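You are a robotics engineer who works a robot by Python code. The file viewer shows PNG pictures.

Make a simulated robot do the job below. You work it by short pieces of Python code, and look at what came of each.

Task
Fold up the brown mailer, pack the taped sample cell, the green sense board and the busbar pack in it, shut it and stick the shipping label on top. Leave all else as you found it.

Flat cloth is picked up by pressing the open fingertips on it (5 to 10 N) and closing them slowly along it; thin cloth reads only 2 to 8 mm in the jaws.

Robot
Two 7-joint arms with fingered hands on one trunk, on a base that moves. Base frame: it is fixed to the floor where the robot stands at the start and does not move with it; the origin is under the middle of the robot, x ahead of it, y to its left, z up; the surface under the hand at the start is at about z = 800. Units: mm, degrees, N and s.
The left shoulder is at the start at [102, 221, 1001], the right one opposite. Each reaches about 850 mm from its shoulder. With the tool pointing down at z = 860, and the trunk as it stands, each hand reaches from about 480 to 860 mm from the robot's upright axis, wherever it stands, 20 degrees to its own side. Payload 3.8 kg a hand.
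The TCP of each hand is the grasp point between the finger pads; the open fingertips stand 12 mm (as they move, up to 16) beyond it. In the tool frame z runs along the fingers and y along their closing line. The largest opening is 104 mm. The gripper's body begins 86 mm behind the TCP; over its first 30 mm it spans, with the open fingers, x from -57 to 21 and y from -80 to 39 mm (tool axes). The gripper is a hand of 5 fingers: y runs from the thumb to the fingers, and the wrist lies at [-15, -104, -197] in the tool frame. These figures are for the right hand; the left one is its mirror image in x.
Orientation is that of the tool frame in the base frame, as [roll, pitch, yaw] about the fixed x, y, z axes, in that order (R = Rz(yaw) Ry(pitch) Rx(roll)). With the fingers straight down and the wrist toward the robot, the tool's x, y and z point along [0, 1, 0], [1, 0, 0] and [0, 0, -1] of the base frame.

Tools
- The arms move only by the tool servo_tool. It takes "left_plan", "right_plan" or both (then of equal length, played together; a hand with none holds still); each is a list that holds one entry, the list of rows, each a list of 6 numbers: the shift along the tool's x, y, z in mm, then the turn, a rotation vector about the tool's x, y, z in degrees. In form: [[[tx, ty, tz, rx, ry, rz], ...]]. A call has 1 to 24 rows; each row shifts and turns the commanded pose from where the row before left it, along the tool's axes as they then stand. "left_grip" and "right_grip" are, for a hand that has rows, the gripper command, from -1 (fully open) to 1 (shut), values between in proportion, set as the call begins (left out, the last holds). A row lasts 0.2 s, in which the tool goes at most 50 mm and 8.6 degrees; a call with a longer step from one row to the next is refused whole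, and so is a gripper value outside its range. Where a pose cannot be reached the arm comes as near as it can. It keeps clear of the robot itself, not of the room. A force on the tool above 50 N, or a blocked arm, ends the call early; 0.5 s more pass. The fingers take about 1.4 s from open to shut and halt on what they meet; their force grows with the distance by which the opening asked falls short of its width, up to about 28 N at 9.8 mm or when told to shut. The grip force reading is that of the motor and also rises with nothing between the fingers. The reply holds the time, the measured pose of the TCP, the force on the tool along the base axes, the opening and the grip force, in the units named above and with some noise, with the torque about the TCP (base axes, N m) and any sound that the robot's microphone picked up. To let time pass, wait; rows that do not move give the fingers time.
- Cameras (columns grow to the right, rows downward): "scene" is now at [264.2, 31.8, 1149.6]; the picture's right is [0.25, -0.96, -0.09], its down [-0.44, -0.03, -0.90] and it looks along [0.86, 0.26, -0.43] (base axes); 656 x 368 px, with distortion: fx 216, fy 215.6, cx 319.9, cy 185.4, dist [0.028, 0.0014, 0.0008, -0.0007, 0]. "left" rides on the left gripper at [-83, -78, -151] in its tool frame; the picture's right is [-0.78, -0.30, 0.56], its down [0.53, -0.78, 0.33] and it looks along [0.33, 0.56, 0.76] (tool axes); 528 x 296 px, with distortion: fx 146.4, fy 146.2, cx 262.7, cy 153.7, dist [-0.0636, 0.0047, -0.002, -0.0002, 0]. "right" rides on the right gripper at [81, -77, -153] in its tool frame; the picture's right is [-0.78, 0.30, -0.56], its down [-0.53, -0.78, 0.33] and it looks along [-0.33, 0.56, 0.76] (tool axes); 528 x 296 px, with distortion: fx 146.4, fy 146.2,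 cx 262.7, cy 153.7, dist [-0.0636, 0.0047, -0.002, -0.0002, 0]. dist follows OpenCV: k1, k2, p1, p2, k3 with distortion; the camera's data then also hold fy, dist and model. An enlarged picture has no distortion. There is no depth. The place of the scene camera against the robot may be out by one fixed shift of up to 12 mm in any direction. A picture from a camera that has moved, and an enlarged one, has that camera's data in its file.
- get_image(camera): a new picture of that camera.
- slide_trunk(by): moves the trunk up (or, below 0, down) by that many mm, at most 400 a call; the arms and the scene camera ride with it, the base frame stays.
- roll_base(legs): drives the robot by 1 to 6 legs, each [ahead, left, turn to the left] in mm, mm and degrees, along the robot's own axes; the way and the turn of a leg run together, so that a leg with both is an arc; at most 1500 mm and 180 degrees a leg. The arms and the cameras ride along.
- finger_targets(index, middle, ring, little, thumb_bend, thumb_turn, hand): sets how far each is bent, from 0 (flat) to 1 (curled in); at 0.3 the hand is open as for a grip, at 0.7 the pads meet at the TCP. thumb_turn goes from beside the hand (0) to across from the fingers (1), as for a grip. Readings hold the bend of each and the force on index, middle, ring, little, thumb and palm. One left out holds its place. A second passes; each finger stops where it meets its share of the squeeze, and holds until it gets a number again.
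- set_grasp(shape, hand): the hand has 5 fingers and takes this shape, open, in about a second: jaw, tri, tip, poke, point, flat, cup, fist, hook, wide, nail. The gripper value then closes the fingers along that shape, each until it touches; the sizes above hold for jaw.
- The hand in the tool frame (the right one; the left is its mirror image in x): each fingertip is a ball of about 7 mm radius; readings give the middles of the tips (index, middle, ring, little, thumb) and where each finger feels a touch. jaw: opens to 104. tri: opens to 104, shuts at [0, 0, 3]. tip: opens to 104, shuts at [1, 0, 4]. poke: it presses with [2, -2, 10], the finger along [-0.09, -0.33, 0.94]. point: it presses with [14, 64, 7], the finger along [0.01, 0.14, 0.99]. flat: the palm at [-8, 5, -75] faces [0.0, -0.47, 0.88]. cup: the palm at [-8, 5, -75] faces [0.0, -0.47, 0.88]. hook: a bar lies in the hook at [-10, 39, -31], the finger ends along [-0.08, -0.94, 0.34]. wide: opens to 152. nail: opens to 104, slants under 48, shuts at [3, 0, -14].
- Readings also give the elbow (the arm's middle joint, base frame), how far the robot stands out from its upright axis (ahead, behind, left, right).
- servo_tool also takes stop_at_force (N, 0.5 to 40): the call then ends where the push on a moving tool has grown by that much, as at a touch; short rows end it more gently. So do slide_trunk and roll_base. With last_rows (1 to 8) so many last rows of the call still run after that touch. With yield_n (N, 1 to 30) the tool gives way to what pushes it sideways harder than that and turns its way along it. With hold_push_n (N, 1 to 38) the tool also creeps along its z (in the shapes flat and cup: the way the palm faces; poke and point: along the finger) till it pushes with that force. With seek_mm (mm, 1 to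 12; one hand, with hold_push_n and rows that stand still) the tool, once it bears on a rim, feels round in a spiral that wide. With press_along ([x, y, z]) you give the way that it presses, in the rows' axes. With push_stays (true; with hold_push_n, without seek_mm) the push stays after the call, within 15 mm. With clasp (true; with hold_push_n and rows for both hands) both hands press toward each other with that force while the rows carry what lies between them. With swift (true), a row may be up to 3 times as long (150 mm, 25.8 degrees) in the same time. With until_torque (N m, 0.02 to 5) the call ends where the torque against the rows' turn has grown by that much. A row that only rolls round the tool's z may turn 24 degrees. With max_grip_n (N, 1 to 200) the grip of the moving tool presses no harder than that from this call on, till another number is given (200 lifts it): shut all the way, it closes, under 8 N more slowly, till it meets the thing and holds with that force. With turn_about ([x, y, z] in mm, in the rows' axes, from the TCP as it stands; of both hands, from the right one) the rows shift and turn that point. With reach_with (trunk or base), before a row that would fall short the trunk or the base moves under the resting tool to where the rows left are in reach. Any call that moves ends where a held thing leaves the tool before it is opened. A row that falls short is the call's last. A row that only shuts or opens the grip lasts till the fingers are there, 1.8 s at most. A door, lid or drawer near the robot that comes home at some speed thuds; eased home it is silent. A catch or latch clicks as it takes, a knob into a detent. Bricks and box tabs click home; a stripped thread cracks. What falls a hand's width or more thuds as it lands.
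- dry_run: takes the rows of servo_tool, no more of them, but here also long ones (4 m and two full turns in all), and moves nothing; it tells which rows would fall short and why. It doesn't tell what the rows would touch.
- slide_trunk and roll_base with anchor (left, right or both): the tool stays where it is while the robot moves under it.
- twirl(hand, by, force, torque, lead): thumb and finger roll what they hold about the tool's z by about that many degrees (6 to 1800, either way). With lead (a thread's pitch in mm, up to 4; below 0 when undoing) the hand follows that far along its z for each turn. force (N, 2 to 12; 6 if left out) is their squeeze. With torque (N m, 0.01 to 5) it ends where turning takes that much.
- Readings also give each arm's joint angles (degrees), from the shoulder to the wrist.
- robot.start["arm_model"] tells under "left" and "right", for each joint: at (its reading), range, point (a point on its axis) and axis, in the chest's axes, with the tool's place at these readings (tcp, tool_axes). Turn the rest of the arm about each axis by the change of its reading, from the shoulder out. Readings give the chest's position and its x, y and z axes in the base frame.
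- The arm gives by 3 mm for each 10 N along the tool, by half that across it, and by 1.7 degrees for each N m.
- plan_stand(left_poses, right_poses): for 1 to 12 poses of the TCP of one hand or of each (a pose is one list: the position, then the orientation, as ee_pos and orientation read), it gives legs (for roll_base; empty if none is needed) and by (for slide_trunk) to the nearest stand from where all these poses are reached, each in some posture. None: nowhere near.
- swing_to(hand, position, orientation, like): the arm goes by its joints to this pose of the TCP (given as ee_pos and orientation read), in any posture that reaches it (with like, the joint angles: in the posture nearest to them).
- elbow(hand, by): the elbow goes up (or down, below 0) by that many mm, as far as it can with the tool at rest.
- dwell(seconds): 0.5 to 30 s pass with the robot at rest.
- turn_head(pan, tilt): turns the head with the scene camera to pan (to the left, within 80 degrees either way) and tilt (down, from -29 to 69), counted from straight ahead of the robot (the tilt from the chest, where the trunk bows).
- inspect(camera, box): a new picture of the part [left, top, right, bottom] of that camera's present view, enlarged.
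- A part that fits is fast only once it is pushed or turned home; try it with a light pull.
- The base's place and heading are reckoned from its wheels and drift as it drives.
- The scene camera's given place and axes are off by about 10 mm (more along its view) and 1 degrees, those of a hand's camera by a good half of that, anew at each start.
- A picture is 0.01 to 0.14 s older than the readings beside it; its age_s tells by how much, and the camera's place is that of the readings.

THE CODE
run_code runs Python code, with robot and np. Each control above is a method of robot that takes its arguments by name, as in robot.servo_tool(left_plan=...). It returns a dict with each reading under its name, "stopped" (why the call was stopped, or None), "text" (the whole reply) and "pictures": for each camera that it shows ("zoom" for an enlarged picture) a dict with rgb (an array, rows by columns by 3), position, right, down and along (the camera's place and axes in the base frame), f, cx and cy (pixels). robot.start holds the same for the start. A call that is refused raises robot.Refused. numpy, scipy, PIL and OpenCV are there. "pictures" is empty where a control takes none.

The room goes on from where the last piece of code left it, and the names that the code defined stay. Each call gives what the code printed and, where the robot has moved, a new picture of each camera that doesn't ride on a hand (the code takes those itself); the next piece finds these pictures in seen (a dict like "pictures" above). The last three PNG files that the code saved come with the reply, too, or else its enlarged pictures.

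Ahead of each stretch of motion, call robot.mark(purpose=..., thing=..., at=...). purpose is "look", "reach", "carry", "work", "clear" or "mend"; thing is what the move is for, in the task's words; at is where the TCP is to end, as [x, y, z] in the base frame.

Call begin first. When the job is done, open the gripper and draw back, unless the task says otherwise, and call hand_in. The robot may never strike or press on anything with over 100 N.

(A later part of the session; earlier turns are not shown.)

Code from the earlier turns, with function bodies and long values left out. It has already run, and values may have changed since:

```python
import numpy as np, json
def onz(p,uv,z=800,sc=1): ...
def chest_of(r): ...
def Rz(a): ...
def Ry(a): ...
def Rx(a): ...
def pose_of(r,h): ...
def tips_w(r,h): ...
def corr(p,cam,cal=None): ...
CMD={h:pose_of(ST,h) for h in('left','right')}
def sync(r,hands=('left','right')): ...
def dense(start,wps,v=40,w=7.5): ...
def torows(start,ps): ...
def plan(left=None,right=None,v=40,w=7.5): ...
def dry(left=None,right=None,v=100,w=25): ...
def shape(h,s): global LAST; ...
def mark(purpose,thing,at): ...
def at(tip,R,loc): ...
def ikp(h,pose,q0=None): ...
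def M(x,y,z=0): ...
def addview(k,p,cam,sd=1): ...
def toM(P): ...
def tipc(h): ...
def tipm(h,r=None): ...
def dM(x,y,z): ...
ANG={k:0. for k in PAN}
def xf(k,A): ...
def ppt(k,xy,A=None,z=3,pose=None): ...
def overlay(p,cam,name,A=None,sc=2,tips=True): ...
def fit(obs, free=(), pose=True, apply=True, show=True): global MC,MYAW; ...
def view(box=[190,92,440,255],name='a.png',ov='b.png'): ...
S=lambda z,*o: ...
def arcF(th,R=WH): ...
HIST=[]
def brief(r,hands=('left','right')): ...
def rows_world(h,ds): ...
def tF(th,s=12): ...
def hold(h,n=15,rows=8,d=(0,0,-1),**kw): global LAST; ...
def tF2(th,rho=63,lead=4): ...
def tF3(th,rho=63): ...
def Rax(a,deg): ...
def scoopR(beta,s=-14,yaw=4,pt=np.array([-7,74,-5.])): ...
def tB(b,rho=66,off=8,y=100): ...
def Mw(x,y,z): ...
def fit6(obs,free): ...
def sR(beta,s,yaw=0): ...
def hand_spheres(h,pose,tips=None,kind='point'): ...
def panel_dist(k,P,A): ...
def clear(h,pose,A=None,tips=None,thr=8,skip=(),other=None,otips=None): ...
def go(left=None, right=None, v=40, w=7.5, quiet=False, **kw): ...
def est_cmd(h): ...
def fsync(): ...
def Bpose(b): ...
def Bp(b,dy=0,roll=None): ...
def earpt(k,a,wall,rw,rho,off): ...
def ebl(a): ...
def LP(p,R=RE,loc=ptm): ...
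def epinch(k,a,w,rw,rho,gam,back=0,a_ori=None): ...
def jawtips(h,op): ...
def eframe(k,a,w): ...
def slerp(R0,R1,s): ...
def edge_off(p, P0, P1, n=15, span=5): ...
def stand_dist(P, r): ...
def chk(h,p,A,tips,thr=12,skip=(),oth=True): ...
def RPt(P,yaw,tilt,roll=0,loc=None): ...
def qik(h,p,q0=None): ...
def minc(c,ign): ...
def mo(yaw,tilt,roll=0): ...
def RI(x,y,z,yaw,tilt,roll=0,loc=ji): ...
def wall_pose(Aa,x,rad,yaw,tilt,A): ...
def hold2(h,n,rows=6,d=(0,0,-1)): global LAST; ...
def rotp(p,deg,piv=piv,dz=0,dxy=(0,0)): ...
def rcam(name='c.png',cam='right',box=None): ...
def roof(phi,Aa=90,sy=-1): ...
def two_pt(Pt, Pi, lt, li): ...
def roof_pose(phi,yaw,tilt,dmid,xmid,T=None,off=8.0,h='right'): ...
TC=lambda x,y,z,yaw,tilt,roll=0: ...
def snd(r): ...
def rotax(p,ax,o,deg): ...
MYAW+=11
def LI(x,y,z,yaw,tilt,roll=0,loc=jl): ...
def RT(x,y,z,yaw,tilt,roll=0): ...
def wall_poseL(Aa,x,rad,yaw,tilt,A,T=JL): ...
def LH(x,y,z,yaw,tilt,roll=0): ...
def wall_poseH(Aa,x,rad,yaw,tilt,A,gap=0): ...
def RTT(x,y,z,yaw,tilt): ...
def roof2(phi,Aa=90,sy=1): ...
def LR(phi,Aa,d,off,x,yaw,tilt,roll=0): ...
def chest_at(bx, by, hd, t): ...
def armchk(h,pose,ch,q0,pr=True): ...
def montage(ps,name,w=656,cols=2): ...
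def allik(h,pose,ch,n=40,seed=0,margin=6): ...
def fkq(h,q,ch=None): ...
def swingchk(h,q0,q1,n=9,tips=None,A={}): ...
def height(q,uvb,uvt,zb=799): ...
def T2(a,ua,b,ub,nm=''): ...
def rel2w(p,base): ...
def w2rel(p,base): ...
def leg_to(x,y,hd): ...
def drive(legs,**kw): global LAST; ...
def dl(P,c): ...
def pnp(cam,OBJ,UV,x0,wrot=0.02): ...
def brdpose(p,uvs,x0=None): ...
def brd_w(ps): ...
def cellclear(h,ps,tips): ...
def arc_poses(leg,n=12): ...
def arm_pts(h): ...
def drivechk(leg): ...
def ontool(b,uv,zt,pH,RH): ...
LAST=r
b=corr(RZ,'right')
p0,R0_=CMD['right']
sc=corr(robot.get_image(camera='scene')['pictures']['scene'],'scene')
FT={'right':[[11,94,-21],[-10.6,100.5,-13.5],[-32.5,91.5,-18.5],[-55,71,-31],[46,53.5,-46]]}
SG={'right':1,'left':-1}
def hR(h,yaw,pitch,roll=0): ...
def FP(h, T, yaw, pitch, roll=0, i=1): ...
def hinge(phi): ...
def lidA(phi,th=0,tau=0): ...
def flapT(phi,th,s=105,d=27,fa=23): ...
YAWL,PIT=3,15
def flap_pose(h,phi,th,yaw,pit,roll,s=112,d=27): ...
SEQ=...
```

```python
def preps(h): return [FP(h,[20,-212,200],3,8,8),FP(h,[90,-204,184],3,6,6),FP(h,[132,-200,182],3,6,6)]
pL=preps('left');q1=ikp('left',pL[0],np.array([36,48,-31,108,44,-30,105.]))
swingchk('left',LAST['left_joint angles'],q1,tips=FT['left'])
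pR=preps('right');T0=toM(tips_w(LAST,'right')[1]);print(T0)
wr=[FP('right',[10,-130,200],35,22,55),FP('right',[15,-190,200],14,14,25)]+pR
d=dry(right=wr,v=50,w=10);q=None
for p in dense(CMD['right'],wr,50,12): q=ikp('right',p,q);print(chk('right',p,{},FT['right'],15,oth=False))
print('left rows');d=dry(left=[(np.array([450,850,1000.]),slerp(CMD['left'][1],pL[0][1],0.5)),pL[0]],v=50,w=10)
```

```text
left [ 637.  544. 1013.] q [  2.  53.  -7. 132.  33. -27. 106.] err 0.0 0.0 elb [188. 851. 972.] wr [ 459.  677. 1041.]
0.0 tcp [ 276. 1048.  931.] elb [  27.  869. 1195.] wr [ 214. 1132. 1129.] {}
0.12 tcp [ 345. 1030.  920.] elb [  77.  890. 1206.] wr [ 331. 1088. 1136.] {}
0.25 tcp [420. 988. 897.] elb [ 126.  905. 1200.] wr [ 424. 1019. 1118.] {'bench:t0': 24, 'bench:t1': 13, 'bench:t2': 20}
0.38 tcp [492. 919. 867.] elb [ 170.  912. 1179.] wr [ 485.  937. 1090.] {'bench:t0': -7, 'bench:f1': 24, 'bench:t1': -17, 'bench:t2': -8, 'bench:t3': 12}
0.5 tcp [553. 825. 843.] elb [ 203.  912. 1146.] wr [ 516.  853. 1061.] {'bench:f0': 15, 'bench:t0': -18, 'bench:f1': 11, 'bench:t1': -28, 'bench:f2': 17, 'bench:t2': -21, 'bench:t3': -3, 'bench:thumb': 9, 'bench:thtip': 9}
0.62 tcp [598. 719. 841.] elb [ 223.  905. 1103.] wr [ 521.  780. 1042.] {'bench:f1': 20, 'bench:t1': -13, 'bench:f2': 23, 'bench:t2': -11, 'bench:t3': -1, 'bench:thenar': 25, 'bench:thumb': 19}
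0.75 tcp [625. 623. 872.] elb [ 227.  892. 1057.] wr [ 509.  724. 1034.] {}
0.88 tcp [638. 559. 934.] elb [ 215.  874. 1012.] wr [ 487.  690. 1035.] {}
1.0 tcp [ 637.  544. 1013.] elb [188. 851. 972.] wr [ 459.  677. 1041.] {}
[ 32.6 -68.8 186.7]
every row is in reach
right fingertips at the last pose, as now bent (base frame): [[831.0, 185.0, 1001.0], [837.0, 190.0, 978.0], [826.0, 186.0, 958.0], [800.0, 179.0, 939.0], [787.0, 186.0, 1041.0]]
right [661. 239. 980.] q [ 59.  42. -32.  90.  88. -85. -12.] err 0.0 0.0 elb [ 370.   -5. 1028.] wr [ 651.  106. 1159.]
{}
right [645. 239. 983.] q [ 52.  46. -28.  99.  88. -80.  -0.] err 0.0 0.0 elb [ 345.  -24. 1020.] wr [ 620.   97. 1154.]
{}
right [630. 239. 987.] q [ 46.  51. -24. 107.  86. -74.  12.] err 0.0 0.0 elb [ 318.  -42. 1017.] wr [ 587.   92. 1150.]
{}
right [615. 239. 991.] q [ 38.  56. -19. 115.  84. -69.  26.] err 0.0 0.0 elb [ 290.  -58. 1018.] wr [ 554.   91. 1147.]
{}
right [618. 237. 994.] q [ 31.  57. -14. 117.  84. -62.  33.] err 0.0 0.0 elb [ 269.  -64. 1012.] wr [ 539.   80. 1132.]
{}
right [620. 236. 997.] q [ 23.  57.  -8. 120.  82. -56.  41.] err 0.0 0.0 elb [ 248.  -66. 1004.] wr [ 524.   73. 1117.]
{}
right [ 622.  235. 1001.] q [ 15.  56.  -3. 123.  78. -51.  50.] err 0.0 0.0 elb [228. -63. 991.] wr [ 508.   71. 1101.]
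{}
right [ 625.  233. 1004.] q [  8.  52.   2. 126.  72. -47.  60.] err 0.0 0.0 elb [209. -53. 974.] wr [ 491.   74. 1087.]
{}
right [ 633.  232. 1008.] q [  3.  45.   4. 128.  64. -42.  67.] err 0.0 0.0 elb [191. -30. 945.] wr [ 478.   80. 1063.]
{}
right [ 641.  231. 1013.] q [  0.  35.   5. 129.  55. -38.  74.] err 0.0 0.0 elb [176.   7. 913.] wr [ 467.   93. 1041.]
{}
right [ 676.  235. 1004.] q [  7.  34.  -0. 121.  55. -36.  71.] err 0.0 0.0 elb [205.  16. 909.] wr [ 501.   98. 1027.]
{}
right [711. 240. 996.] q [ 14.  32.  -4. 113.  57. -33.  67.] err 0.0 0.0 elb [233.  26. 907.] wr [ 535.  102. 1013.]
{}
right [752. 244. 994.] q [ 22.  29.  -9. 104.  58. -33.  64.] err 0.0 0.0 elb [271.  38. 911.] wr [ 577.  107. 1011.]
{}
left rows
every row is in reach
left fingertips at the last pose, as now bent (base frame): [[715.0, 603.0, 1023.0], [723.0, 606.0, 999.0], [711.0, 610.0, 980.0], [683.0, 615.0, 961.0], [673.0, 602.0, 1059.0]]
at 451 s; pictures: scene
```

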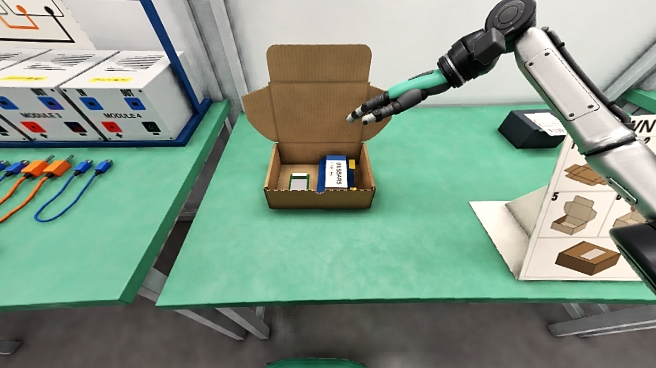

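```python
wr=[FP('right',[45,-135,195],35,22,55),FP('right',[50,-190,192],14,14,25),FP('right',[75,-208,187],4,7,8),FP('right',[132,-200,182],3,6,6)]
pl1=FP('left',[50,-225,200],4,9,10)
wl=[(np.array([400,900,1010.]),slerp(CMD['left'][1],pl1[1],0.4)),(np.array([540,700,1025.]),slerp(CMD['left'][1],pl1[1],0.8)),pl1,FP('left',[95,-207,186],3,6,6),FP('left',[132,-200,182],3,6,6)]
for h,w_ in(('left',wl),('right',wr)):
    q=None;worst={}
    for p in dense(CMD[h],w_,50,12):
        q,e=qik(h,p,q);P=fkq(h,q)[1]
        for k,v in chk(h,p,{},FT[h],30,oth=False).items(): worst[k]=min(worst.get(k,99),v)
        if h=='left': print(np.round(p[0]),np.round(q),e,np.round(P[3]),np.round(P[5]))
    print(h,worst)
d=dry(left=wl,right=wr,v=50,w=10)
```

```text
[ 300. 1020.  948.] [ 80. 127. -89.  83. 143. -83. -93.] [0.0, 0.0] [  30.  870. 1199.] [ 235. 1120. 1137.]
[325. 990. 963.] [ 79. 127. -87.  87. 147. -82. -83.] [0.0, 0.0] [  33.  871. 1203.] [ 256. 1105. 1143.]
[350. 960. 979.] [ 78. 127. -85.  90. 151. -79. -74.] [0.0, 0.0] [  35.  871. 1206.] [ 275. 1088. 1146.]
[375. 930. 994.] [ 77. 126. -84.  94. 155. -76. -64.] [0.0, 0.0] [  37.  872. 1208.] [ 293. 1070. 1149.]
[ 400.  900. 1010.] [ 76. 126. -82.  99. 159. -72. -55.] [0.0, 0.0] [  38.  872. 1210.] [ 309. 1049. 1150.]
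[ 428.  860. 1013.] [ 76. 126. -83. 105. 162. -64. -48.] [0.0, 0.0] [  40.  873. 1211.] [ 328. 1016. 1139.]
[ 456.  820. 1016.] [ 78. 125. -85. 111. 163. -56. -39.] [0.0, 0.0] [  42.  876. 1202.] [ 345.  980. 1127.]
[ 484.  780. 1019.] [ 81. 123. -87. 117. 163. -46. -31.] [0.0, 0.0] [  48.  880. 1191.] [ 362.  941. 1115.]
[ 512.  740. 1022.] [ 84. 120. -90. 123. 163. -36. -23.] [0.0, 0.0] [  59.  887. 1181.] [ 378.  900. 1103.]
[ 540.  700. 1025.] [ 85. 116. -92. 128. 163. -24. -15.] [0.0, 0.0] [  78.  895. 1172.] [ 395.  856. 1092.]
[ 571.  665. 1022.] [ 85. 108. -93. 129. 163. -13. -11.] [0.0, 0.0] [ 113.  906. 1165.] [ 419.  817. 1080.]
[ 603.  629. 1019.] [ 83. 100. -93. 129. 163.  -2.  -6.] [0.0, 0.0] [ 155.  912. 1156.] [ 443.  777. 1069.]
[ 634.  594. 1015.] [ 76.  90. -86. 128. 163.   8.  -2.] [0.2, 0.2] [ 202.  912. 1144.] [ 467.  737. 1057.]
[ 666.  558. 1012.] [  90.   80. -101.  125.  163.   17.    4.] [0.0, 0.0] [ 252.  902. 1136.] [ 492.  694. 1048.]
[ 689.  549. 1005.] [ 84.  75. -97. 120. 154.  19.  13.] [0.0, 0.0] [ 276.  894. 1124.] [ 512.  684. 1032.]
[712. 540. 998.] [ 79.  70. -93. 115. 146.  21.  20.] [0.0, 0.0] [ 298.  883. 1110.] [ 533.  673. 1015.]
[749. 533. 994.] [ 80.  63. -92. 106. 146.  18.  21.] [0.0, 0.0] [ 325.  867. 1102.] [ 570.  666. 1011.]
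left {'dL:t0': 15, 'dL:t1': 16, 'dL:t2': 19, 'dL:f0': 25, 'dL:f1': 24, 'dL:t3': 17}
right {'dR:t1': 13, 'dR:t0': 15, 'dR:t2': 17, 'dR:f0': 25, 'dR:f1': 24, 'dR:t3': 17}
every row is in reach
left fingertips at the last pose, as now bent (base frame): [[826.0, 593.0, 1005.0], [835.0, 596.0, 981.0], [824.0, 599.0, 962.0], [796.0, 603.0, 942.0], [783.0, 594.0, 1039.0]]
right fingertips at the last pose, as now bent (base frame): [[831.0, 185.0, 1001.0], [837.0, 190.0, 978.0], [826.0, 186.0, 958.0], [801.0, 179.0, 939.0], [787.0, 186.0, 1041.0]]
at 451 s; pictures: scene
```

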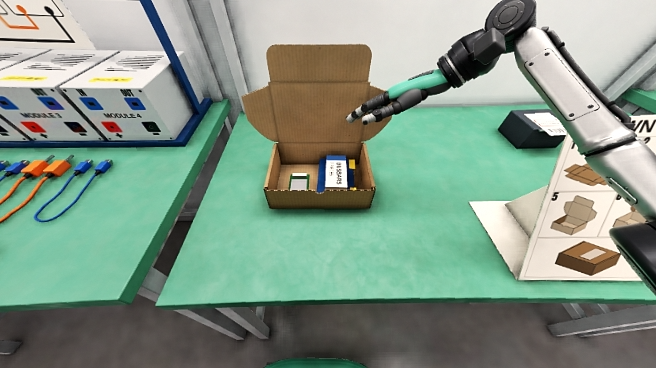

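```python
mark('reach','mailer dust flaps',wr[-1][0])
r=go(left=wl[:4],right=wr[:3],v=45,w=8)
sync(LAST)
r=go(left=wl[4:],right=wr[3:],v=25,w=5)
print([np.round(toM(tips_w(LAST,h)[1]),1) for h in('left','right')])
z=view([205,30,445,230],'a.png','b.png')
RZ=rcam('c.png','right',[150,40,370,220])
```

```text
t 456.4 stopped: None
left pos [715.0, 538.8, 996.2] ori [-163.1, 81.5, 132.2] F [0.0, -0.7, 0.1] T [0.01, -0.01, 0.0] w 96.2 g 0.0 ff [0.1, 0.1, 0.0, 0.0, 0.1, 0.0]
right pos [694.2, 231.9, 997.1] ori [-165.1, -79.1, 52.2] F [0.3, 0.1, 0.2] T [-0.02, 0.02, -0.04] w 96.0 g 0.0 ff [0.0, 0.0, 0.0, 0.0, 0.1, 0.0]
  > stops so far: 1
  lag left [ 3.2 -0.9 -1.8] 0.1 q [79.9, 68.9, -93.5, 113.6, 145.6, 20.4, 21.1] elb [301.4, 880.7, 1112.7] tip [ 52.3 163.6 200.9] [-11.9, 96.2, -24.9] touch None
  lag right [-0.4 -2.2 -1.2] 0.4 q [11.9, 39.8, -5.6, 116.2, 58.0, -31.3, 71.9] elb [222.4, -8.3, 931.4] tip [  44.8 -176.3  200.6] [11.8, 95.4, -25.0] touch None
t 457.4 stopped: None
left pos [747.2, 532.6, 995.4] ori [-162.7, 81.5, 132.6] F [-0.5, -0.4, 0.3] T [0.01, 0.0, -0.01] w 96.2 g 0.1 ff [0.1, 0.0, 0.0, 0.0, 0.1, 0.0]
right pos [752.7, 247.1, 995.4] ori [-162.6, -81.5, 49.1] F [-0.4, -0.4, 0.5] T [0.0, -0.01, 0.02] w 96.0 g 0.0 ff [0.1, 0.0, 0.1, 0.1, 0.0, 0.0]
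  > stops so far: 1
  lag left [-1.7 -0.5  1.4] 0.1 q [80.7, 63.4, -92.9, 106.7, 146.8, 18.5, 21.0] elb [323.2, 869.4, 1105.6] tip [ 84.4 157.  200.1] [-11.9, 96.2, -24.9] touch None
  lag right [0.2 2.9 1.4] 0.5 q [23.9, 34.1, -12.9, 103.5, 58.9, -29.0, 67.7] elb [276.1, 19.3, 926.7] tip [ 103.2 -162.6  199.3] [11.8, 95.4, -25.0] touch None
[array([133.7, 206.1, 183.3]), array([ 134.7, -203.5,  183.6])]
at 457 s; pictures: scene, a.png, b.png, c.png
```

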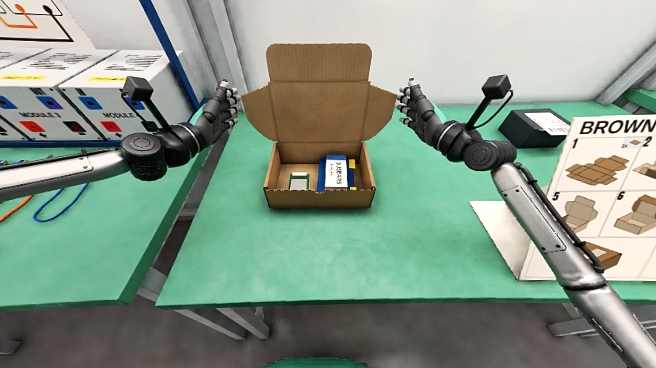

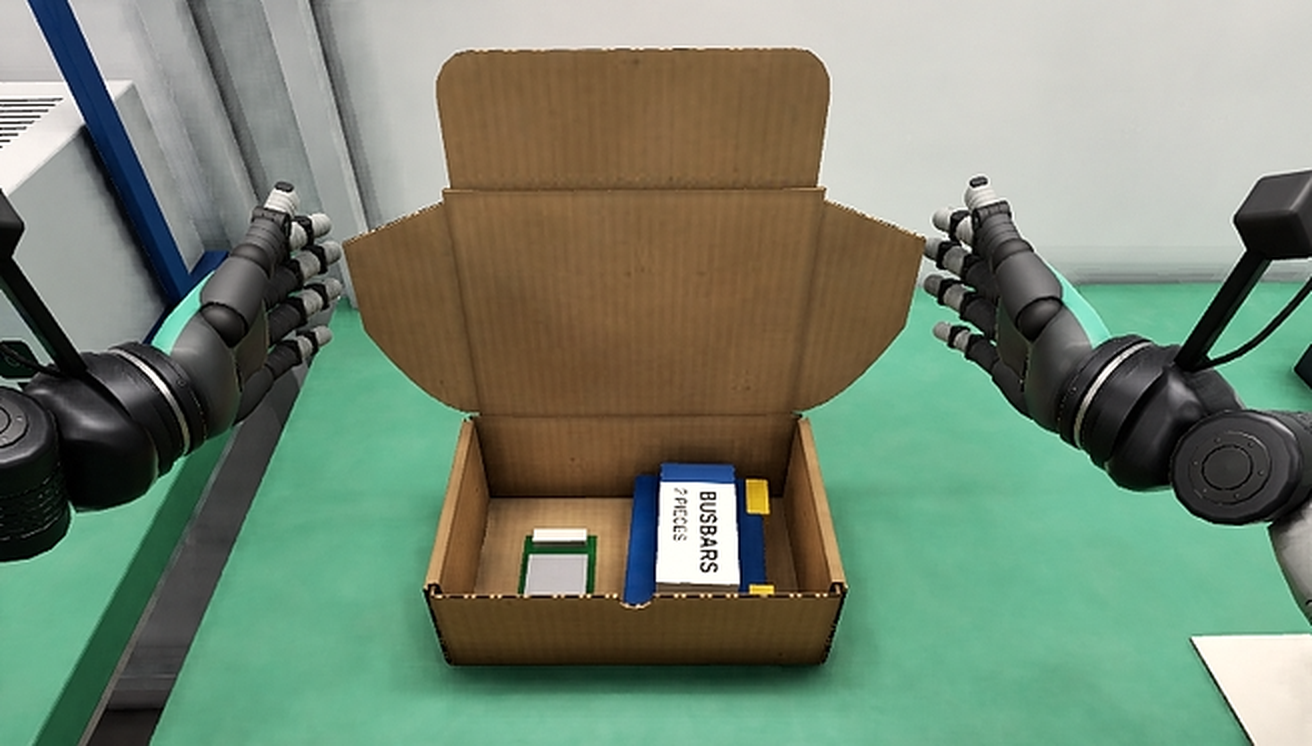

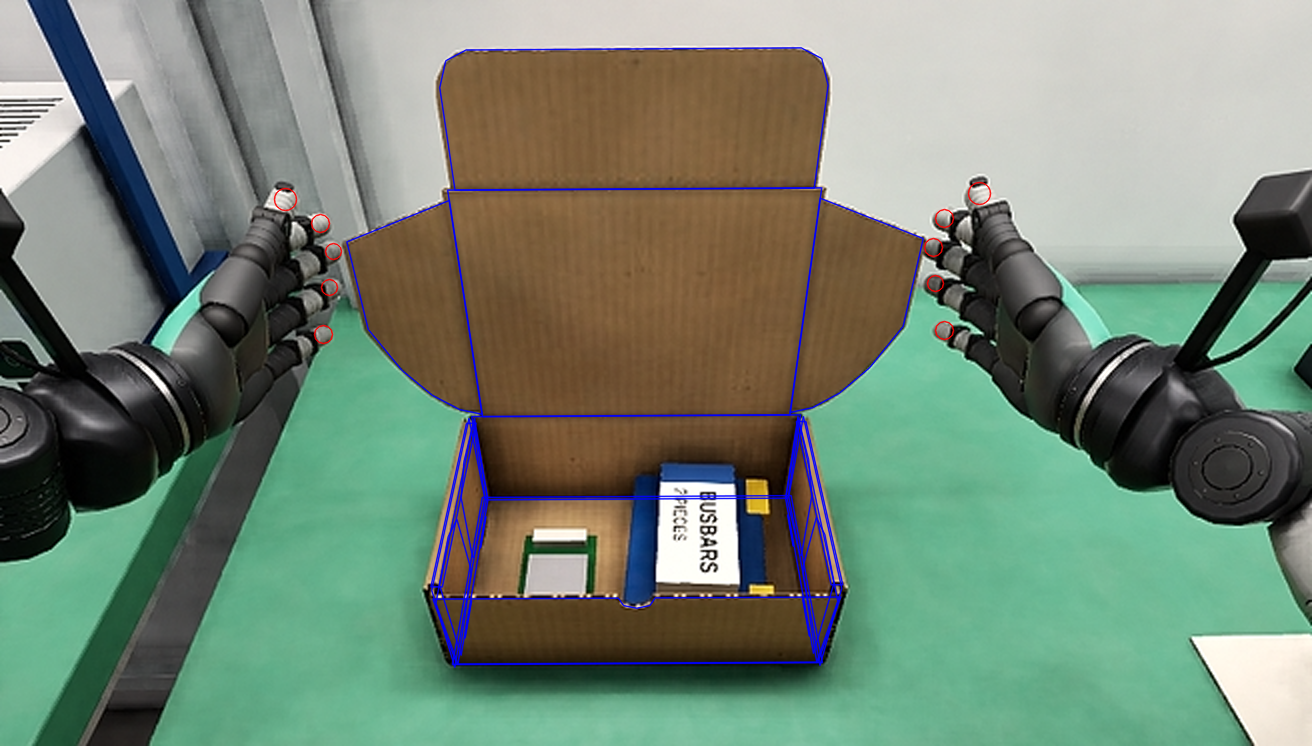

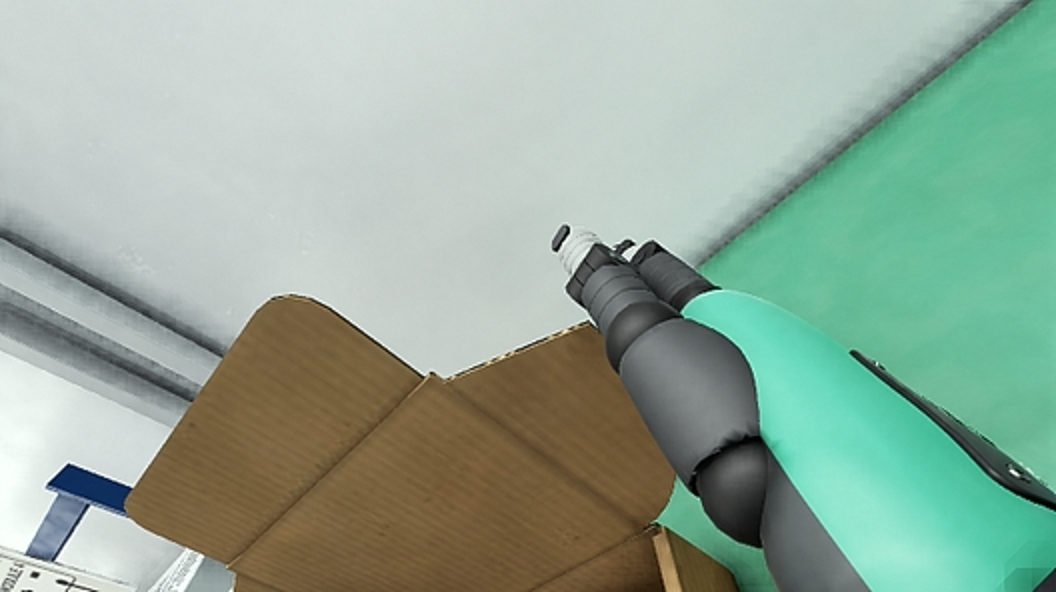

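```python
for h in FT: FT[h]=np.mean([r_[h+'_fingertips'] for r_ in HIST[-2:]],0).tolist()
print(np.round(FT['right'],1).tolist(),np.round(FT['left'],1).tolist())
SEQ=[(96,0,9,6,5),(88,5,9,6,5),(82,12,10,7,5),(80,22,11,8,5),(79,35,12,9,5),(78,50,13,10,5),(78,67,14,11,5),(77,82,15,12,5),(76,97,16,14,5),(65,97,17,16,5),(52,97,19,19,5),(39,97,21,22,5)]
def flap_pose(h,phi,th,yaw,pit,roll,s=112,d=27):
    T=flapT(phi,th,s,d,16+yaw);A={**ANG,**lidA(phi,th)};k='dR' if h=='right' else 'dL'
    for it in range(7):
        ps_=FP(h,T,yaw,pit,roll);P,rad,nm=hand_spheres(h,ps_,FT[h]);ok=[i for i in range(len(nm)-1) if nm[i]==nm[i+1]]
        P=np.vstack([P,(P[ok]+P[np.array(ok)+1])/2]);rad=np.r_[rad,(rad[ok]+rad[np.array(ok)+1])/2]
        T=T+[0,0.7*(panel_dist(k,P,A)-rad).min(),0]
    return FP(h,T,yaw,pit,roll),T
FPATH={h:[] for h in FT}
for ph,th,yw,pt,rl in SEQ:
    for h in FT:
        ps_,T=flap_pose(h,ph,th,yw,pt,rl,s=np.interp(ph,[39,76],[114,102]));FPATH[h].append(ps_)
        print(h[0],ph,th,np.round(T),chk(h,ps_,lidA(ph,th),FT[h],4,oth=False))
sync(LAST)
mark('work','mailer dust flaps',FPATH['right'][8][0])
r=go(left=FPATH['left'][:4],right=FPATH['right'][:4],v=10,w=4)
z=view([205,30,445,230],'a.png',None)
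```

```text
[[11.8, 95.4, -25.0], [-11.0, 105.2, -19.1], [-33.0, 98.0, -24.2], [-55.4, 75.4, -37.3], [41.2, 57.4, -46.9]] [[-11.9, 96.2, -24.9], [11.1, 106.3, -18.3], [31.9, 98.6, -24.7], [54.7, 75.8, -36.0], [-41.2, 55.6, -46.5]]
r 96 0 [ 128. -185.  176.] {'dR:t0': 1, 'dR:t1': 2}
l 96 0 [ 128. -186.  176.] {'dL:t0': 1, 'dL:t1': 3}
r 88 5 [ 106. -183.  181.] {'dR:t0': 0, 'dR:t1': 1, 'dR:t2': 3}
l 88 5 [ 106. -185.  181.] {'dL:t0': 0, 'dL:t1': 2}
r 82 12 [  86. -181.  181.] {'dR:t0': 1, 'dR:t1': 1, 'dR:t2': 1}
l 82 12 [  86. -181.  181.] {'dL:t0': 0, 'dL:t1': 1, 'dL:t2': 2}
r 80 22 [  70. -177.  179.] {'dR:t0': 2, 'dR:t1': 1, 'dR:t2': 1}
l 80 22 [  70. -177.  179.] {'dL:t0': 1, 'dL:t1': 1, 'dL:t2': 1}
r 79 35 [  55. -169.  176.] {'dR:t0': 3, 'dR:t1': 1, 'dR:t2': 0}
l 79 35 [  55. -169.  176.] {'dL:t0': 1, 'dL:t1': 1, 'dL:t2': 1}
r 78 50 [  40. -156.  173.] {'dR:t0': 4, 'dR:t1': 1, 'dR:t2': 0}
l 78 50 [  40. -156.  173.] {'dL:t0': 2, 'dL:t1': 1, 'dL:t2': 0}
r 78 67 [  30. -139.  171.] {'dR:t0': 0, 'dR:t1': 1, 'dR:t2': 0}
l 78 67 [  30. -138.  171.] {'dL:t0': 0, 'dL:t1': 0, 'dL:t2': 0}
r 77 82 [  24. -128.  168.] {'dR:t0': 0, 'dR:t1': 0}
l 77 82 [  24. -128.  168.] {'dL:t0': 1, 'dL:t1': 0}
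r 76 97 [  20. -117.  167.] {'dR:t0': 0, 'dR:t1': 0}
l 76 97 [  20. -117.  167.] {'dL:t0': 1, 'dL:t1': 0}
r 65 97 [   1. -118.  156.] {'dR:t0': 0, 'dR:t1': 1}
l 65 97 [   1. -117.  156.] {'dL:t0': 0, 'dL:t1': 0}
r 52 97 [ -18. -119.  139.] {'dR:t0': 0, 'dR:t1': 2}
l 52 97 [ -18. -118.  139.] {'dL:t0': 0, 'dL:t1': 1}
r 39 97 [ -32. -120.  117.] {'dR:t0': 0, 'dR:t1': 3}
l 39 97 [ -32. -119.  117.] {'dL:t0': 0, 'dL:t1': 2}
t 459.9 stopped: None
left pos [676.1, 518.5, 994.6] ori [-149.1, 80.7, 139.2] F [-0.5, 4.0, -1.7] T [-0.02, 0.07, 0.35] w 96.2 g 0.1 ff [3.3, 0.4, 0.5, 0.1, 0.1, 0.1]
right pos [682.5, 257.7, 991.4] ori [-150.2, -80.9, 43.3] F [0.4, -4.5, -0.6] T [-0.03, -0.04, -0.4] w 96.0 g 0.1 ff [3.1, 0.2, 1.5, 0.0, 0.0, 0.0]
  > stops so far: 1
  lag left [-1.   3.8 -0.5] 1.0 q [76.0, 71.9, -90.3, 118.2, 141.9, 14.6, 23.7] elb [282.6, 887.6, 1107.6] tip [ 14.5 139.1 197.7] [-12.1, 97.0, -26.1] touch [[-11.4, 91.5, -26.3], [11.8, 95.2, -22.1], [31.4, 97.2, -18.8], None, None]
  lag right [ 0.9 -3.5 -3.4] 1.0 q [13.1, 43.2, -10.3, 115.1, 69.1, -27.5, 66.3] elb [224.7, -16.9, 939.5] tip [  35.2 -144.7  193.3] [12.4, 96.9, -26.2] touch [[11.1, 87.7, -28.3], None, [-32.3, 96.8, -21.3], None, None]
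at 460 s; pictures: scene, a.png
```

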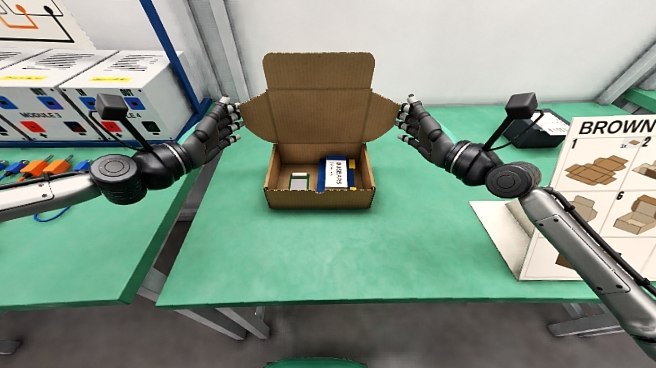

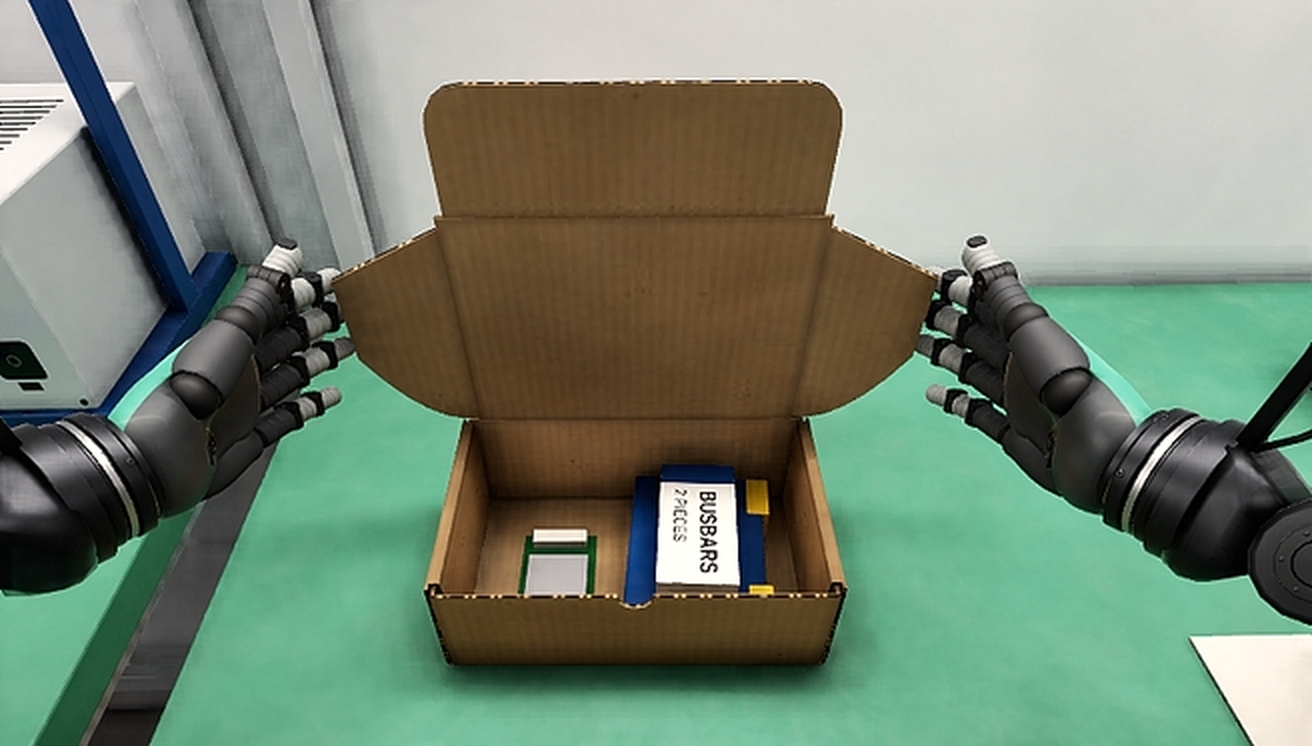

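```python
def nrm():
    for k in ANG: ANG[k]=float((ANG[k]+180)%360-180)
ANG['dL']=ANG['dR']=10;ANG['lid']=10
fit(S(z,('B',(159.6,114),(480,419)),('B',(159.6,-114),(795,418)),('lid',(318.2,117),(435,216)),('lid',(318.2,-117),(834,214)),('dL',(287.6,183),(333,279)),('dR',(287.6,-183),(937,276)),('dL',(228.6,183),(356,352)),('dR',(228.6,-183),(915,350))),free=('lid','B','dL','dR'),pose=False);nrm()
print('phi',180-ANG['lid']-ANG['B'])
def touches(h,r=None):
    r=r or LAST;p,R=pose_of(r,h);return [None if t is None else np.round(toM(p+R@np.array(t)),1).tolist() for t in (r.get(h+'_touch') or [])]
print(touches('left'),touches('right'));print(toM(ppt('dR',(260,-183))[0]),toM(ppt('dL',(260,183))[0]))
```

```text
pose [703.2 388.1   0.7] {'lid': np.float64(8.5), 'B': np.float64(87.1), 'dL': np.float64(9.5), 'dR': np.float64(10.1)} res [ 1.2  0.5 -3.8 -0.  -1.3  0.6  1.1  0.3  0.4 -2.2 -0.6 -2.   3.5  2.1 -3.7  1.8]
phi 84.48271695123242
[[55.0, 182.4, 202.9], [56.9, 182.1, 179.1], [57.4, 181.7, 159.2], None, None] [[53.8, -182.6, 200.4], None, [59.5, -183.4, 155.8], None, None]
[  63.1 -181.7  177.3] [ 63.9 181.8 177.4]
at 460 s; pictures: none, as the robot has not moved
```

```python
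def sh(h,p,dx=0,din=0,dz=0): return (p[0]+dM(dx,din*SG[h],dz),p[1])
W={h:[sh(h,FPATH[h][3],-1,4),sh(h,FPATH[h][4],4,4),sh(h,FPATH[h][5],6,4)] for h in FT}
r=go(left=W['left'],right=W['right'],v=7,w=3)
print(touches('left'),touches('right'))
z=view([205,30,445,230],'a.png',None)
```

```text
t 461.6 stopped: None
left pos [649.2, 494.2, 992.9] ori [-145.0, 79.1, 140.8] F [0.5, 1.7, 0.0] T [-0.02, -0.03, 0.11] w 96.2 g 0.1 ff [1.9, 0.1, 0.0, 0.1, 0.1, 0.0]
right pos [656.3, 281.1, 987.6] ori [-144.6, -79.0, 40.2] F [0.5, -2.0, 0.4] T [0.0, -0.07, -0.13] w 96.0 g 0.1 ff [1.6, 0.0, 0.0, 0.0, 0.0, 0.0]
  > stops so far: 1
  lag left [-2.8  1.4  1.2] 0.6 q [80.5, 72.2, -95.7, 123.0, 149.4, 16.3, 17.1] elb [287.4, 890.4, 1115.3] tip [-12.3 113.5 194.9] [-10.9, 94.5, -22.5] touch [[-12.0, 80.7, -29.2], None, None, None, None]
  lag right [ 0.4 -1.2 -3.8] 0.6 q [10.4, 43.1, -10.3, 119.9, 65.3, -30.0, 70.3] elb [216.2, -16.6, 937.3] tip [   9.9 -118.6  187.5] [11.4, 94.9, -23.0] touch [[12.4, 78.6, -32.5], None, None, None, None]
[[19.1, 154.8, 201.5], None, None, None, None] [[20.7, -157.0, 197.1], None, None, None, None]
at 462 s; pictures: scene, a.png
```

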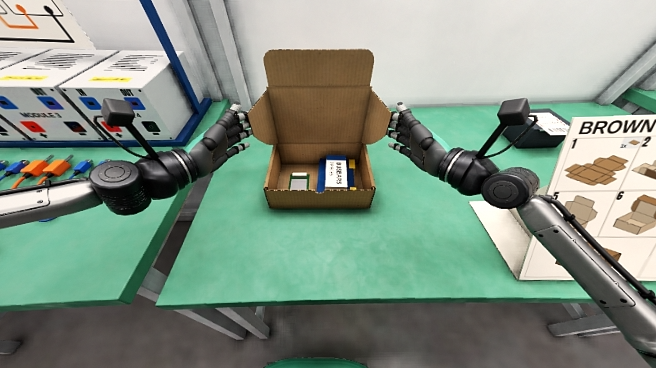

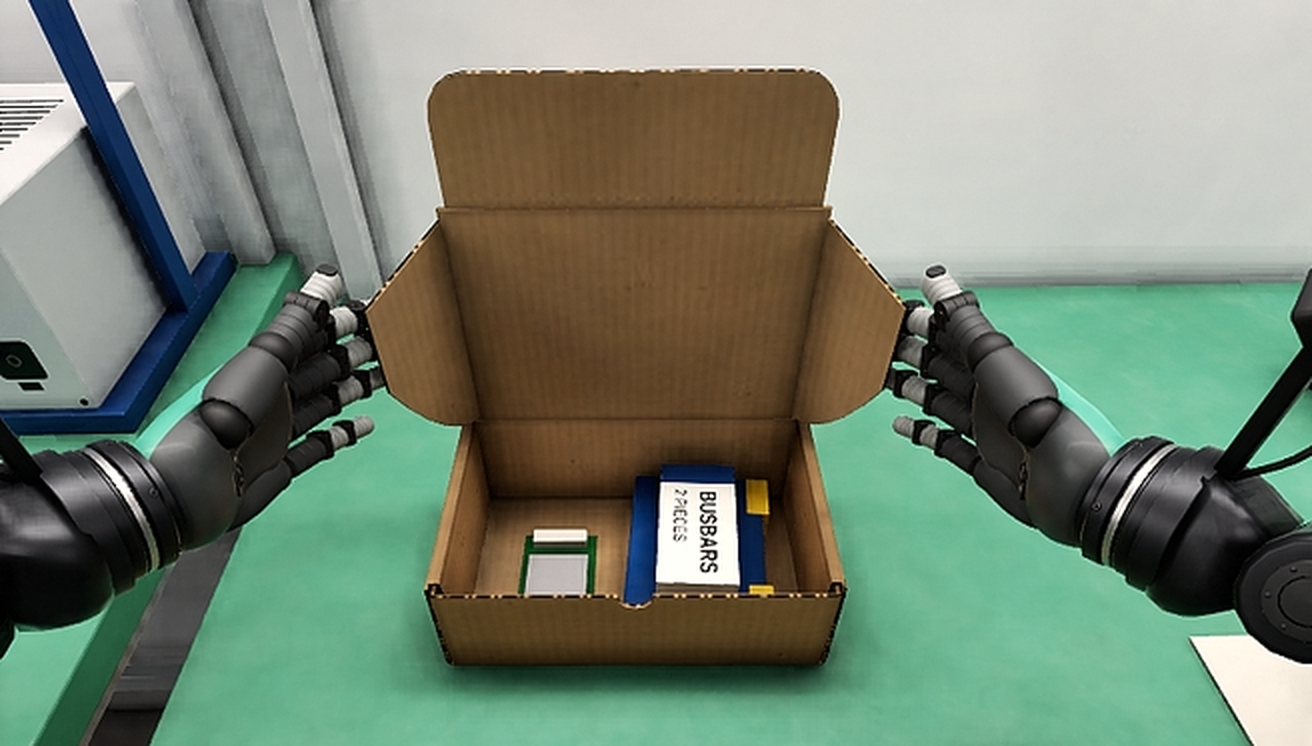

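```python
W={h:[sh(h,FPATH[h][6],7,2,-2),sh(h,FPATH[h][7],7,2,-2),sh(h,FPATH[h][8],6,1.5,-2)] for h in FT}
r=go(left=W['left'],right=W['right'],v=9,w=3)
print(touches('left'),touches('right'))
z=view([205,30,445,230],'a.png',None)
```

```text
t 463.5 stopped: None
left pos [630.1, 461.8, 988.2] ori [-137.6, 75.4, 144.8] F [0.7, 2.3, 1.5] T [0.03, -0.03, 0.15] w 96.2 g 0.0 ff [1.8, 0.2, 0.1, 0.1, 0.0, 0.0]
right pos [633.7, 312.9, 987.1] ori [-136.6, -75.4, 35.5] F [1.3, -1.9, 0.2] T [-0.05, 0.02, -0.16] w 96.0 g 0.0 ff [1.6, 0.6, 0.1, 0.1, 0.1, 0.0]
  > stops so far: 1
  lag left [-1.2  0.5 -1.4] 0.4 q [93.0, 69.2, -107.8, 125.9, 160.6, 17.8, 10.8] elb [302.1, 885.3, 1131.4] tip [-31.5  79.  187.5] [-12.3, 96.5, -25.6] touch [[-12.8, 95.1, -18.9], None, None, None, None]
  lag right [-0.6 -0.8 -2.1] 0.5 q [11.5, 41.4, -12.4, 123.9, 60.4, -36.4, 76.4] elb [219.5, -8.8, 929.9] tip [-11.9 -83.4 183.1] [11.9, 96.6, -25.3] touch [[12.9, 94.8, -18.8], [-9.6, 105.9, -13.4], None, None, None]
[[18.5, 111.4, 188.9], None, None, None, None] [[19.8, -111.2, 187.6], [26.8, -111.7, 162.9], None, None, None]
at 463 s; pictures: scene, a.png
```

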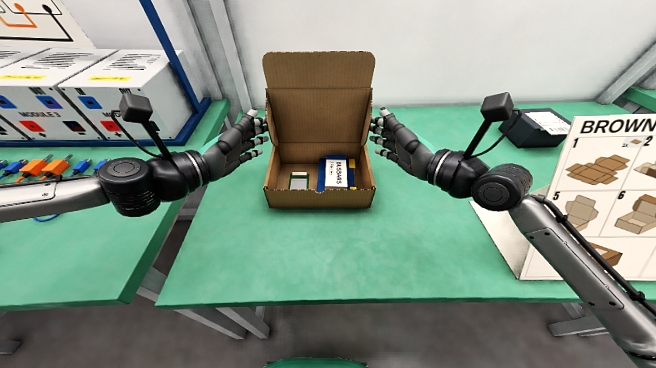

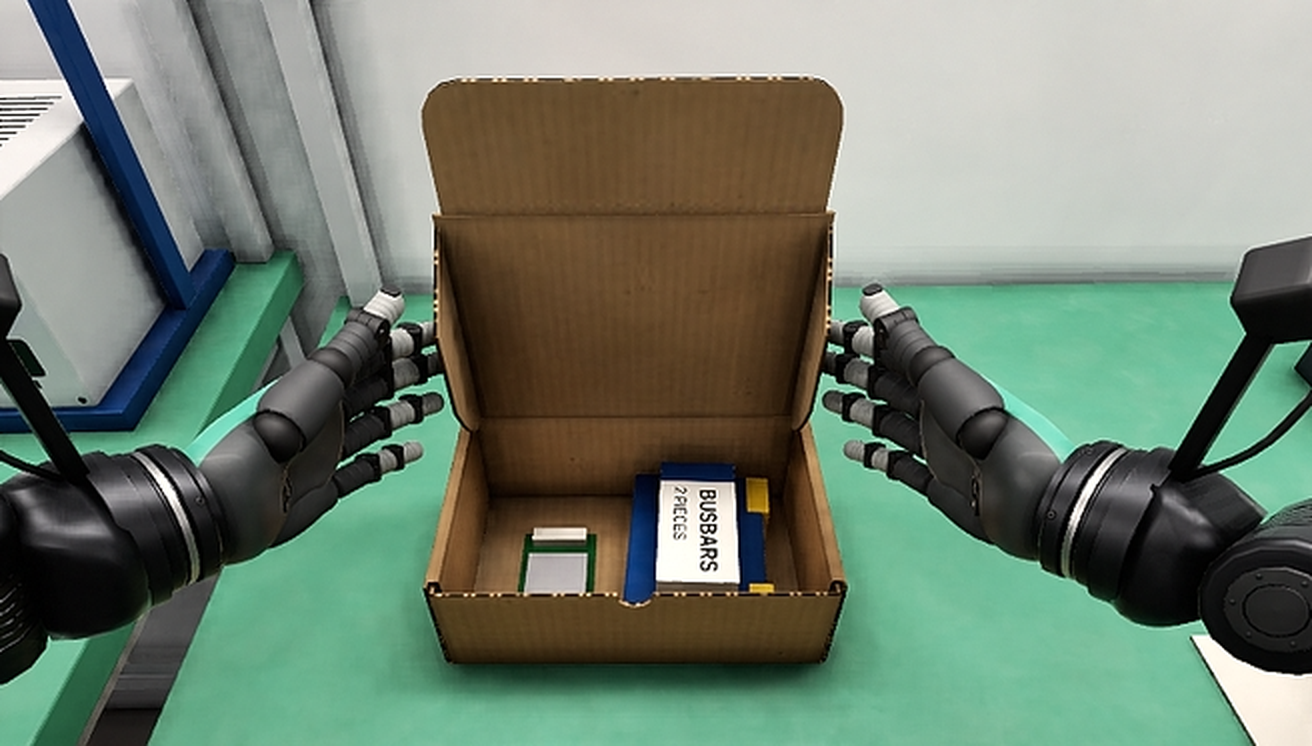

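```python
T0={h:toM(tips_w(LAST,h)[0]) for h in FT};print(T0)
C0={h:toM(CMD[h][0]+CMD[h][1]@np.array(FT[h][0])) for h in FT};print(C0)
def swingT(T,dphi,H=np.array([84.5,0,78.])):
    v=T-H;a=np.radians(dphi);return H+np.array([v[0]*np.cos(a)-v[2]*np.sin(a),v[1],v[0]*np.sin(a)+v[2]*np.cos(a)])
def lidpath(h,dphi):
    T=swingT(np.array([T0[h][0],-abs(C0[h][1])+0.5,T0[h][2]]),dphi);f=dphi/46
    return FP(h,T,16+3*f,14+9*f,5+27*f**1.3,i=0),T
for dphi in (0,12,24,36,46):
    for h in FT:
        p,T=lidpath(h,dphi);print(h[0],dphi,np.round(T),chk(h,p,lidA(85-dphi,94),FT[h],8,oth=False))
d=dry(left=[lidpath('left',x)[0] for x in(12,24,36,46)],right=[lidpath('right',x)[0] for x in(12,24,36,46)],v=10,w=3)
```

```text
{'right': array([  20.1, -118. ,  187.5]), 'left': array([ 18.5, 118.3, 189.5])}
{'right': array([  20. , -116. ,  189.7]), 'left': array([ 19.6, 116.6, 190.1])}
r 0 [  20. -116.  188.] {'dR:t0': -3, 'dR:t1': -3, 'dR:t2': 4}
l 0 [  18. -116.  189.] {'dL:t0': -2, 'dL:t1': -3, 'dL:t2': 5}
r 12 [  -1. -116.  172.] {'dR:t0': -3, 'dR:t1': -1}
l 12 [  -3. -116.  173.] {'dL:t0': -2, 'dL:t1': -1}
r 24 [ -19. -116.  152.] {'dR:t0': -3, 'dR:t1': 2}
l 24 [ -21. -116.  153.] {'dL:t0': -3, 'dL:t1': 2}
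r 36 [ -32. -116.  129.] {'AR:t2': 7, 'SR:t2': 7, 'dR:t0': -3, 'dR:t1': 5}
l 36 [ -34. -116.  129.] {'dL:t0': -3, 'dL:t1': 5}
r 46 [ -39. -116.  108.] {'eFR:t1': 0, 'AR:t1': -4, 'SR:t1': -4, 'IR:t1': 1, 'dR:t0': -3, 'dR:t1': 8}
l 46 [ -42. -116.  108.] {'eFL:t1': -1, 'AL:t1': -5, 'SL:t1': -5, 'IL:t1': 1, 'dL:t0': -2}
left hand would fall short: row 13, 15 (row 13: joint 3, 5 at its end (1 is at the shoulder); short by 8.0 mm and 3.0 degrees; another posture of the arm reaches the last pose; with reach_with the robot looks for a place from which the rows are in reach)
left fingertips at the last pose, as now bent (base frame): [[658.0, 504.0, 907.0], [665.0, 515.0, 886.0], [653.0, 530.0, 872.0], [628.0, 551.0, 864.0], [623.0, 500.0, 948.0]]
right fingertips at the last pose, as now bent (base frame): [[666.0, 272.0, 905.0], [674.0, 261.0, 882.0], [662.0, 246.0, 869.0], [637.0, 223.0, 862.0], [632.0, 275.0, 945.0]]
at 463 s; pictures: scene
```

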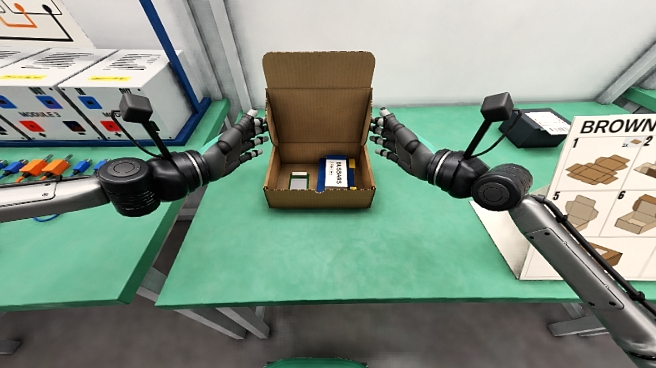

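```python
def lidpath(h,dphi,e=(19,23,32)):
    T=swingT(np.array([T0[h][0],-abs(C0[h][1])+0.0,T0[h][2]]),dphi);f=dphi/46
    return FP(h,T,16+(e[0]-16)*f,14+(e[1]-14)*f,5+(e[2]-5)*f**1.2,i=0),T
for e in [(19,14,42),(25,14,45),(25,20,45),(32,14,48),(35,22,50),(19,8,42),(40,25,50)]:
    p,T=lidpath('left',46,e);print(e,chk('left',p,lidA(39,94),FT['left'],8,oth=False))
    P_,n=plan([lidpath('left',x,e)[0] for x in(12,24,36,46)],None,10,3);d=robot.dry_run(left_plan=[torows(CMD['left'],P_['left'])]);print('   ',d['text'].split('\n')[0][:150])
    q=None
    for pp in P_['left']: q,er=qik('left',pp,q)
    print('   ',np.round(q),er,np.round(fkq('left',q)[1][3]))
```

```text
(19, 14, 42) {'eFL:t1': 4, 'AL:t1': -1, 'SL:t1': -1, 'IL:t1': 4, 'dL:t0': -2}
    every row is in reach
    [ 113.   66. -140.  130.  163.   23.  -23.] [0.0, 0.0] [ 311.  881. 1166.]
(25, 14, 45) {'eFL:t1': 5, 'AL:t1': 0, 'SL:t1': 0, 'IL:t1': 4, 'dL:t0': -2}
    every row is in reach
    [ 117.   68. -143.  127.  162.   14.  -27.] [0.0, 0.0] [ 303.  885. 1172.]
(25, 20, 45) {'eFL:t1': 4, 'AL:t1': -1, 'SL:t1': -1, 'IL:t1': 4, 'dL:t0': -2}
    left hand would fall short: row 12, 14, 16 (row 12: joint 3, 5 at its end (1 is at the shoulder); short by 4.0 mm and 1.0 degrees; another posture of 
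    [ 121.   66. -146.  126.  163.   10.  -24.] [7.0, 4.3] [ 308.  881. 1182.]
(32, 14, 48) {'eFL:t1': 5, 'AL:t1': 0, 'SL:t1': 0, 'IL:t1': 4, 'dL:t0': -2}
    every row is in reach
    [ 119.   68. -144.  123.  152.    3.  -24.] [0.0, 0.0] [ 299.  886. 1175.]
(35, 22, 50) {'eFL:t1': 5, 'AL:t1': 0, 'SL:t1': 0, 'IL:t1': 4, 'dL:t0': -2}
    left hand would fall short: row 12, 14, 16 (row 12: joint 3, 5 at its end (1 is at the shoulder); short by 5.0 mm and 2.0 degrees; another posture of 
    [ 117.   71. -134.  122.   95.  -15.   35.] [0.0, 0.0] [ 292.  890. 1171.]
(19, 8, 42) {'eFL:t1': 5, 'AL:t1': 0, 'SL:t1': 0, 'IL:t1': 4, 'dL:t0': -2}
    every row is in reach
    [  94.   70. -125.  128.  150.   24.  -21.] [0.0, 0.0] [ 296.  888. 1127.]
(40, 25, 50) {'eFL:t1': 5, 'AL:t1': 0, 'SL:t1': 0, 'IL:t1': 4, 'dL:t0': -2}
    every row is in reach
    [ 128.   65. -145.  118.  126.  -17.    7.] [0.0, 0.0] [ 308.  878. 1202.]
at 463 s; pictures: scene
```

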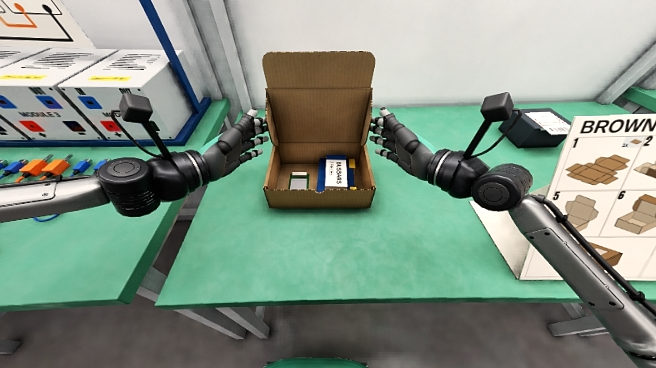

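```python
EE=(20,10,44)
mark('work','mailer lid',lidpath('right',44,EE)[0][0])
r=go(left=[lidpath('left',x,EE)[0] for x in(6,12,18)],right=[lidpath('right',x,EE)[0] for x in(6,12,18)],v=9,w=3)
print(touches('left'),touches('right'))
z=view([205,30,445,230],'a.png',None)
```

```text
t 465.8 stopped: None
left pos [594.5, 467.9, 946.2] ori [-170.9, 68.7, 108.6] F [0.8, -0.3, -0.5] T [0.01, 0.0, -0.01] w 0.1 g 0.0 ff [0.1, 0.1, 0.0, 0.0, 0.0, 0.0]
right pos [600.7, 305.3, 943.2] ori [-171.9, -68.8, 74.0] F [0.4, -0.1, 0.7] T [-0.03, 0.02, 0.05] w 0.0 g 0.1 ff [0.0, 0.0, 0.1, 0.1, 0.1, 0.1]
  > stops so far: 1
  lag left [-2.  -1.5 -1.2] 0.6 q [97.7, 71.0, -118.6, 129.0, 155.3, 18.7, 2.3] elb [294.7, 888.5, 1142.4] tip [-66.8  82.4 149.2] [-12.0, 96.3, -24.4] touch None
  lag right [-0.9  0.6 -2.9] 0.3 q [4.7, 48.6, -13.1, 126.1, 61.8, -31.7, 64.5] elb [193.6, -37.5, 956.2] tip [-44.3 -86.  145.7] [12.0, 95.9, -23.9] touch None
[] []
at 466 s; pictures: scene, a.png
```

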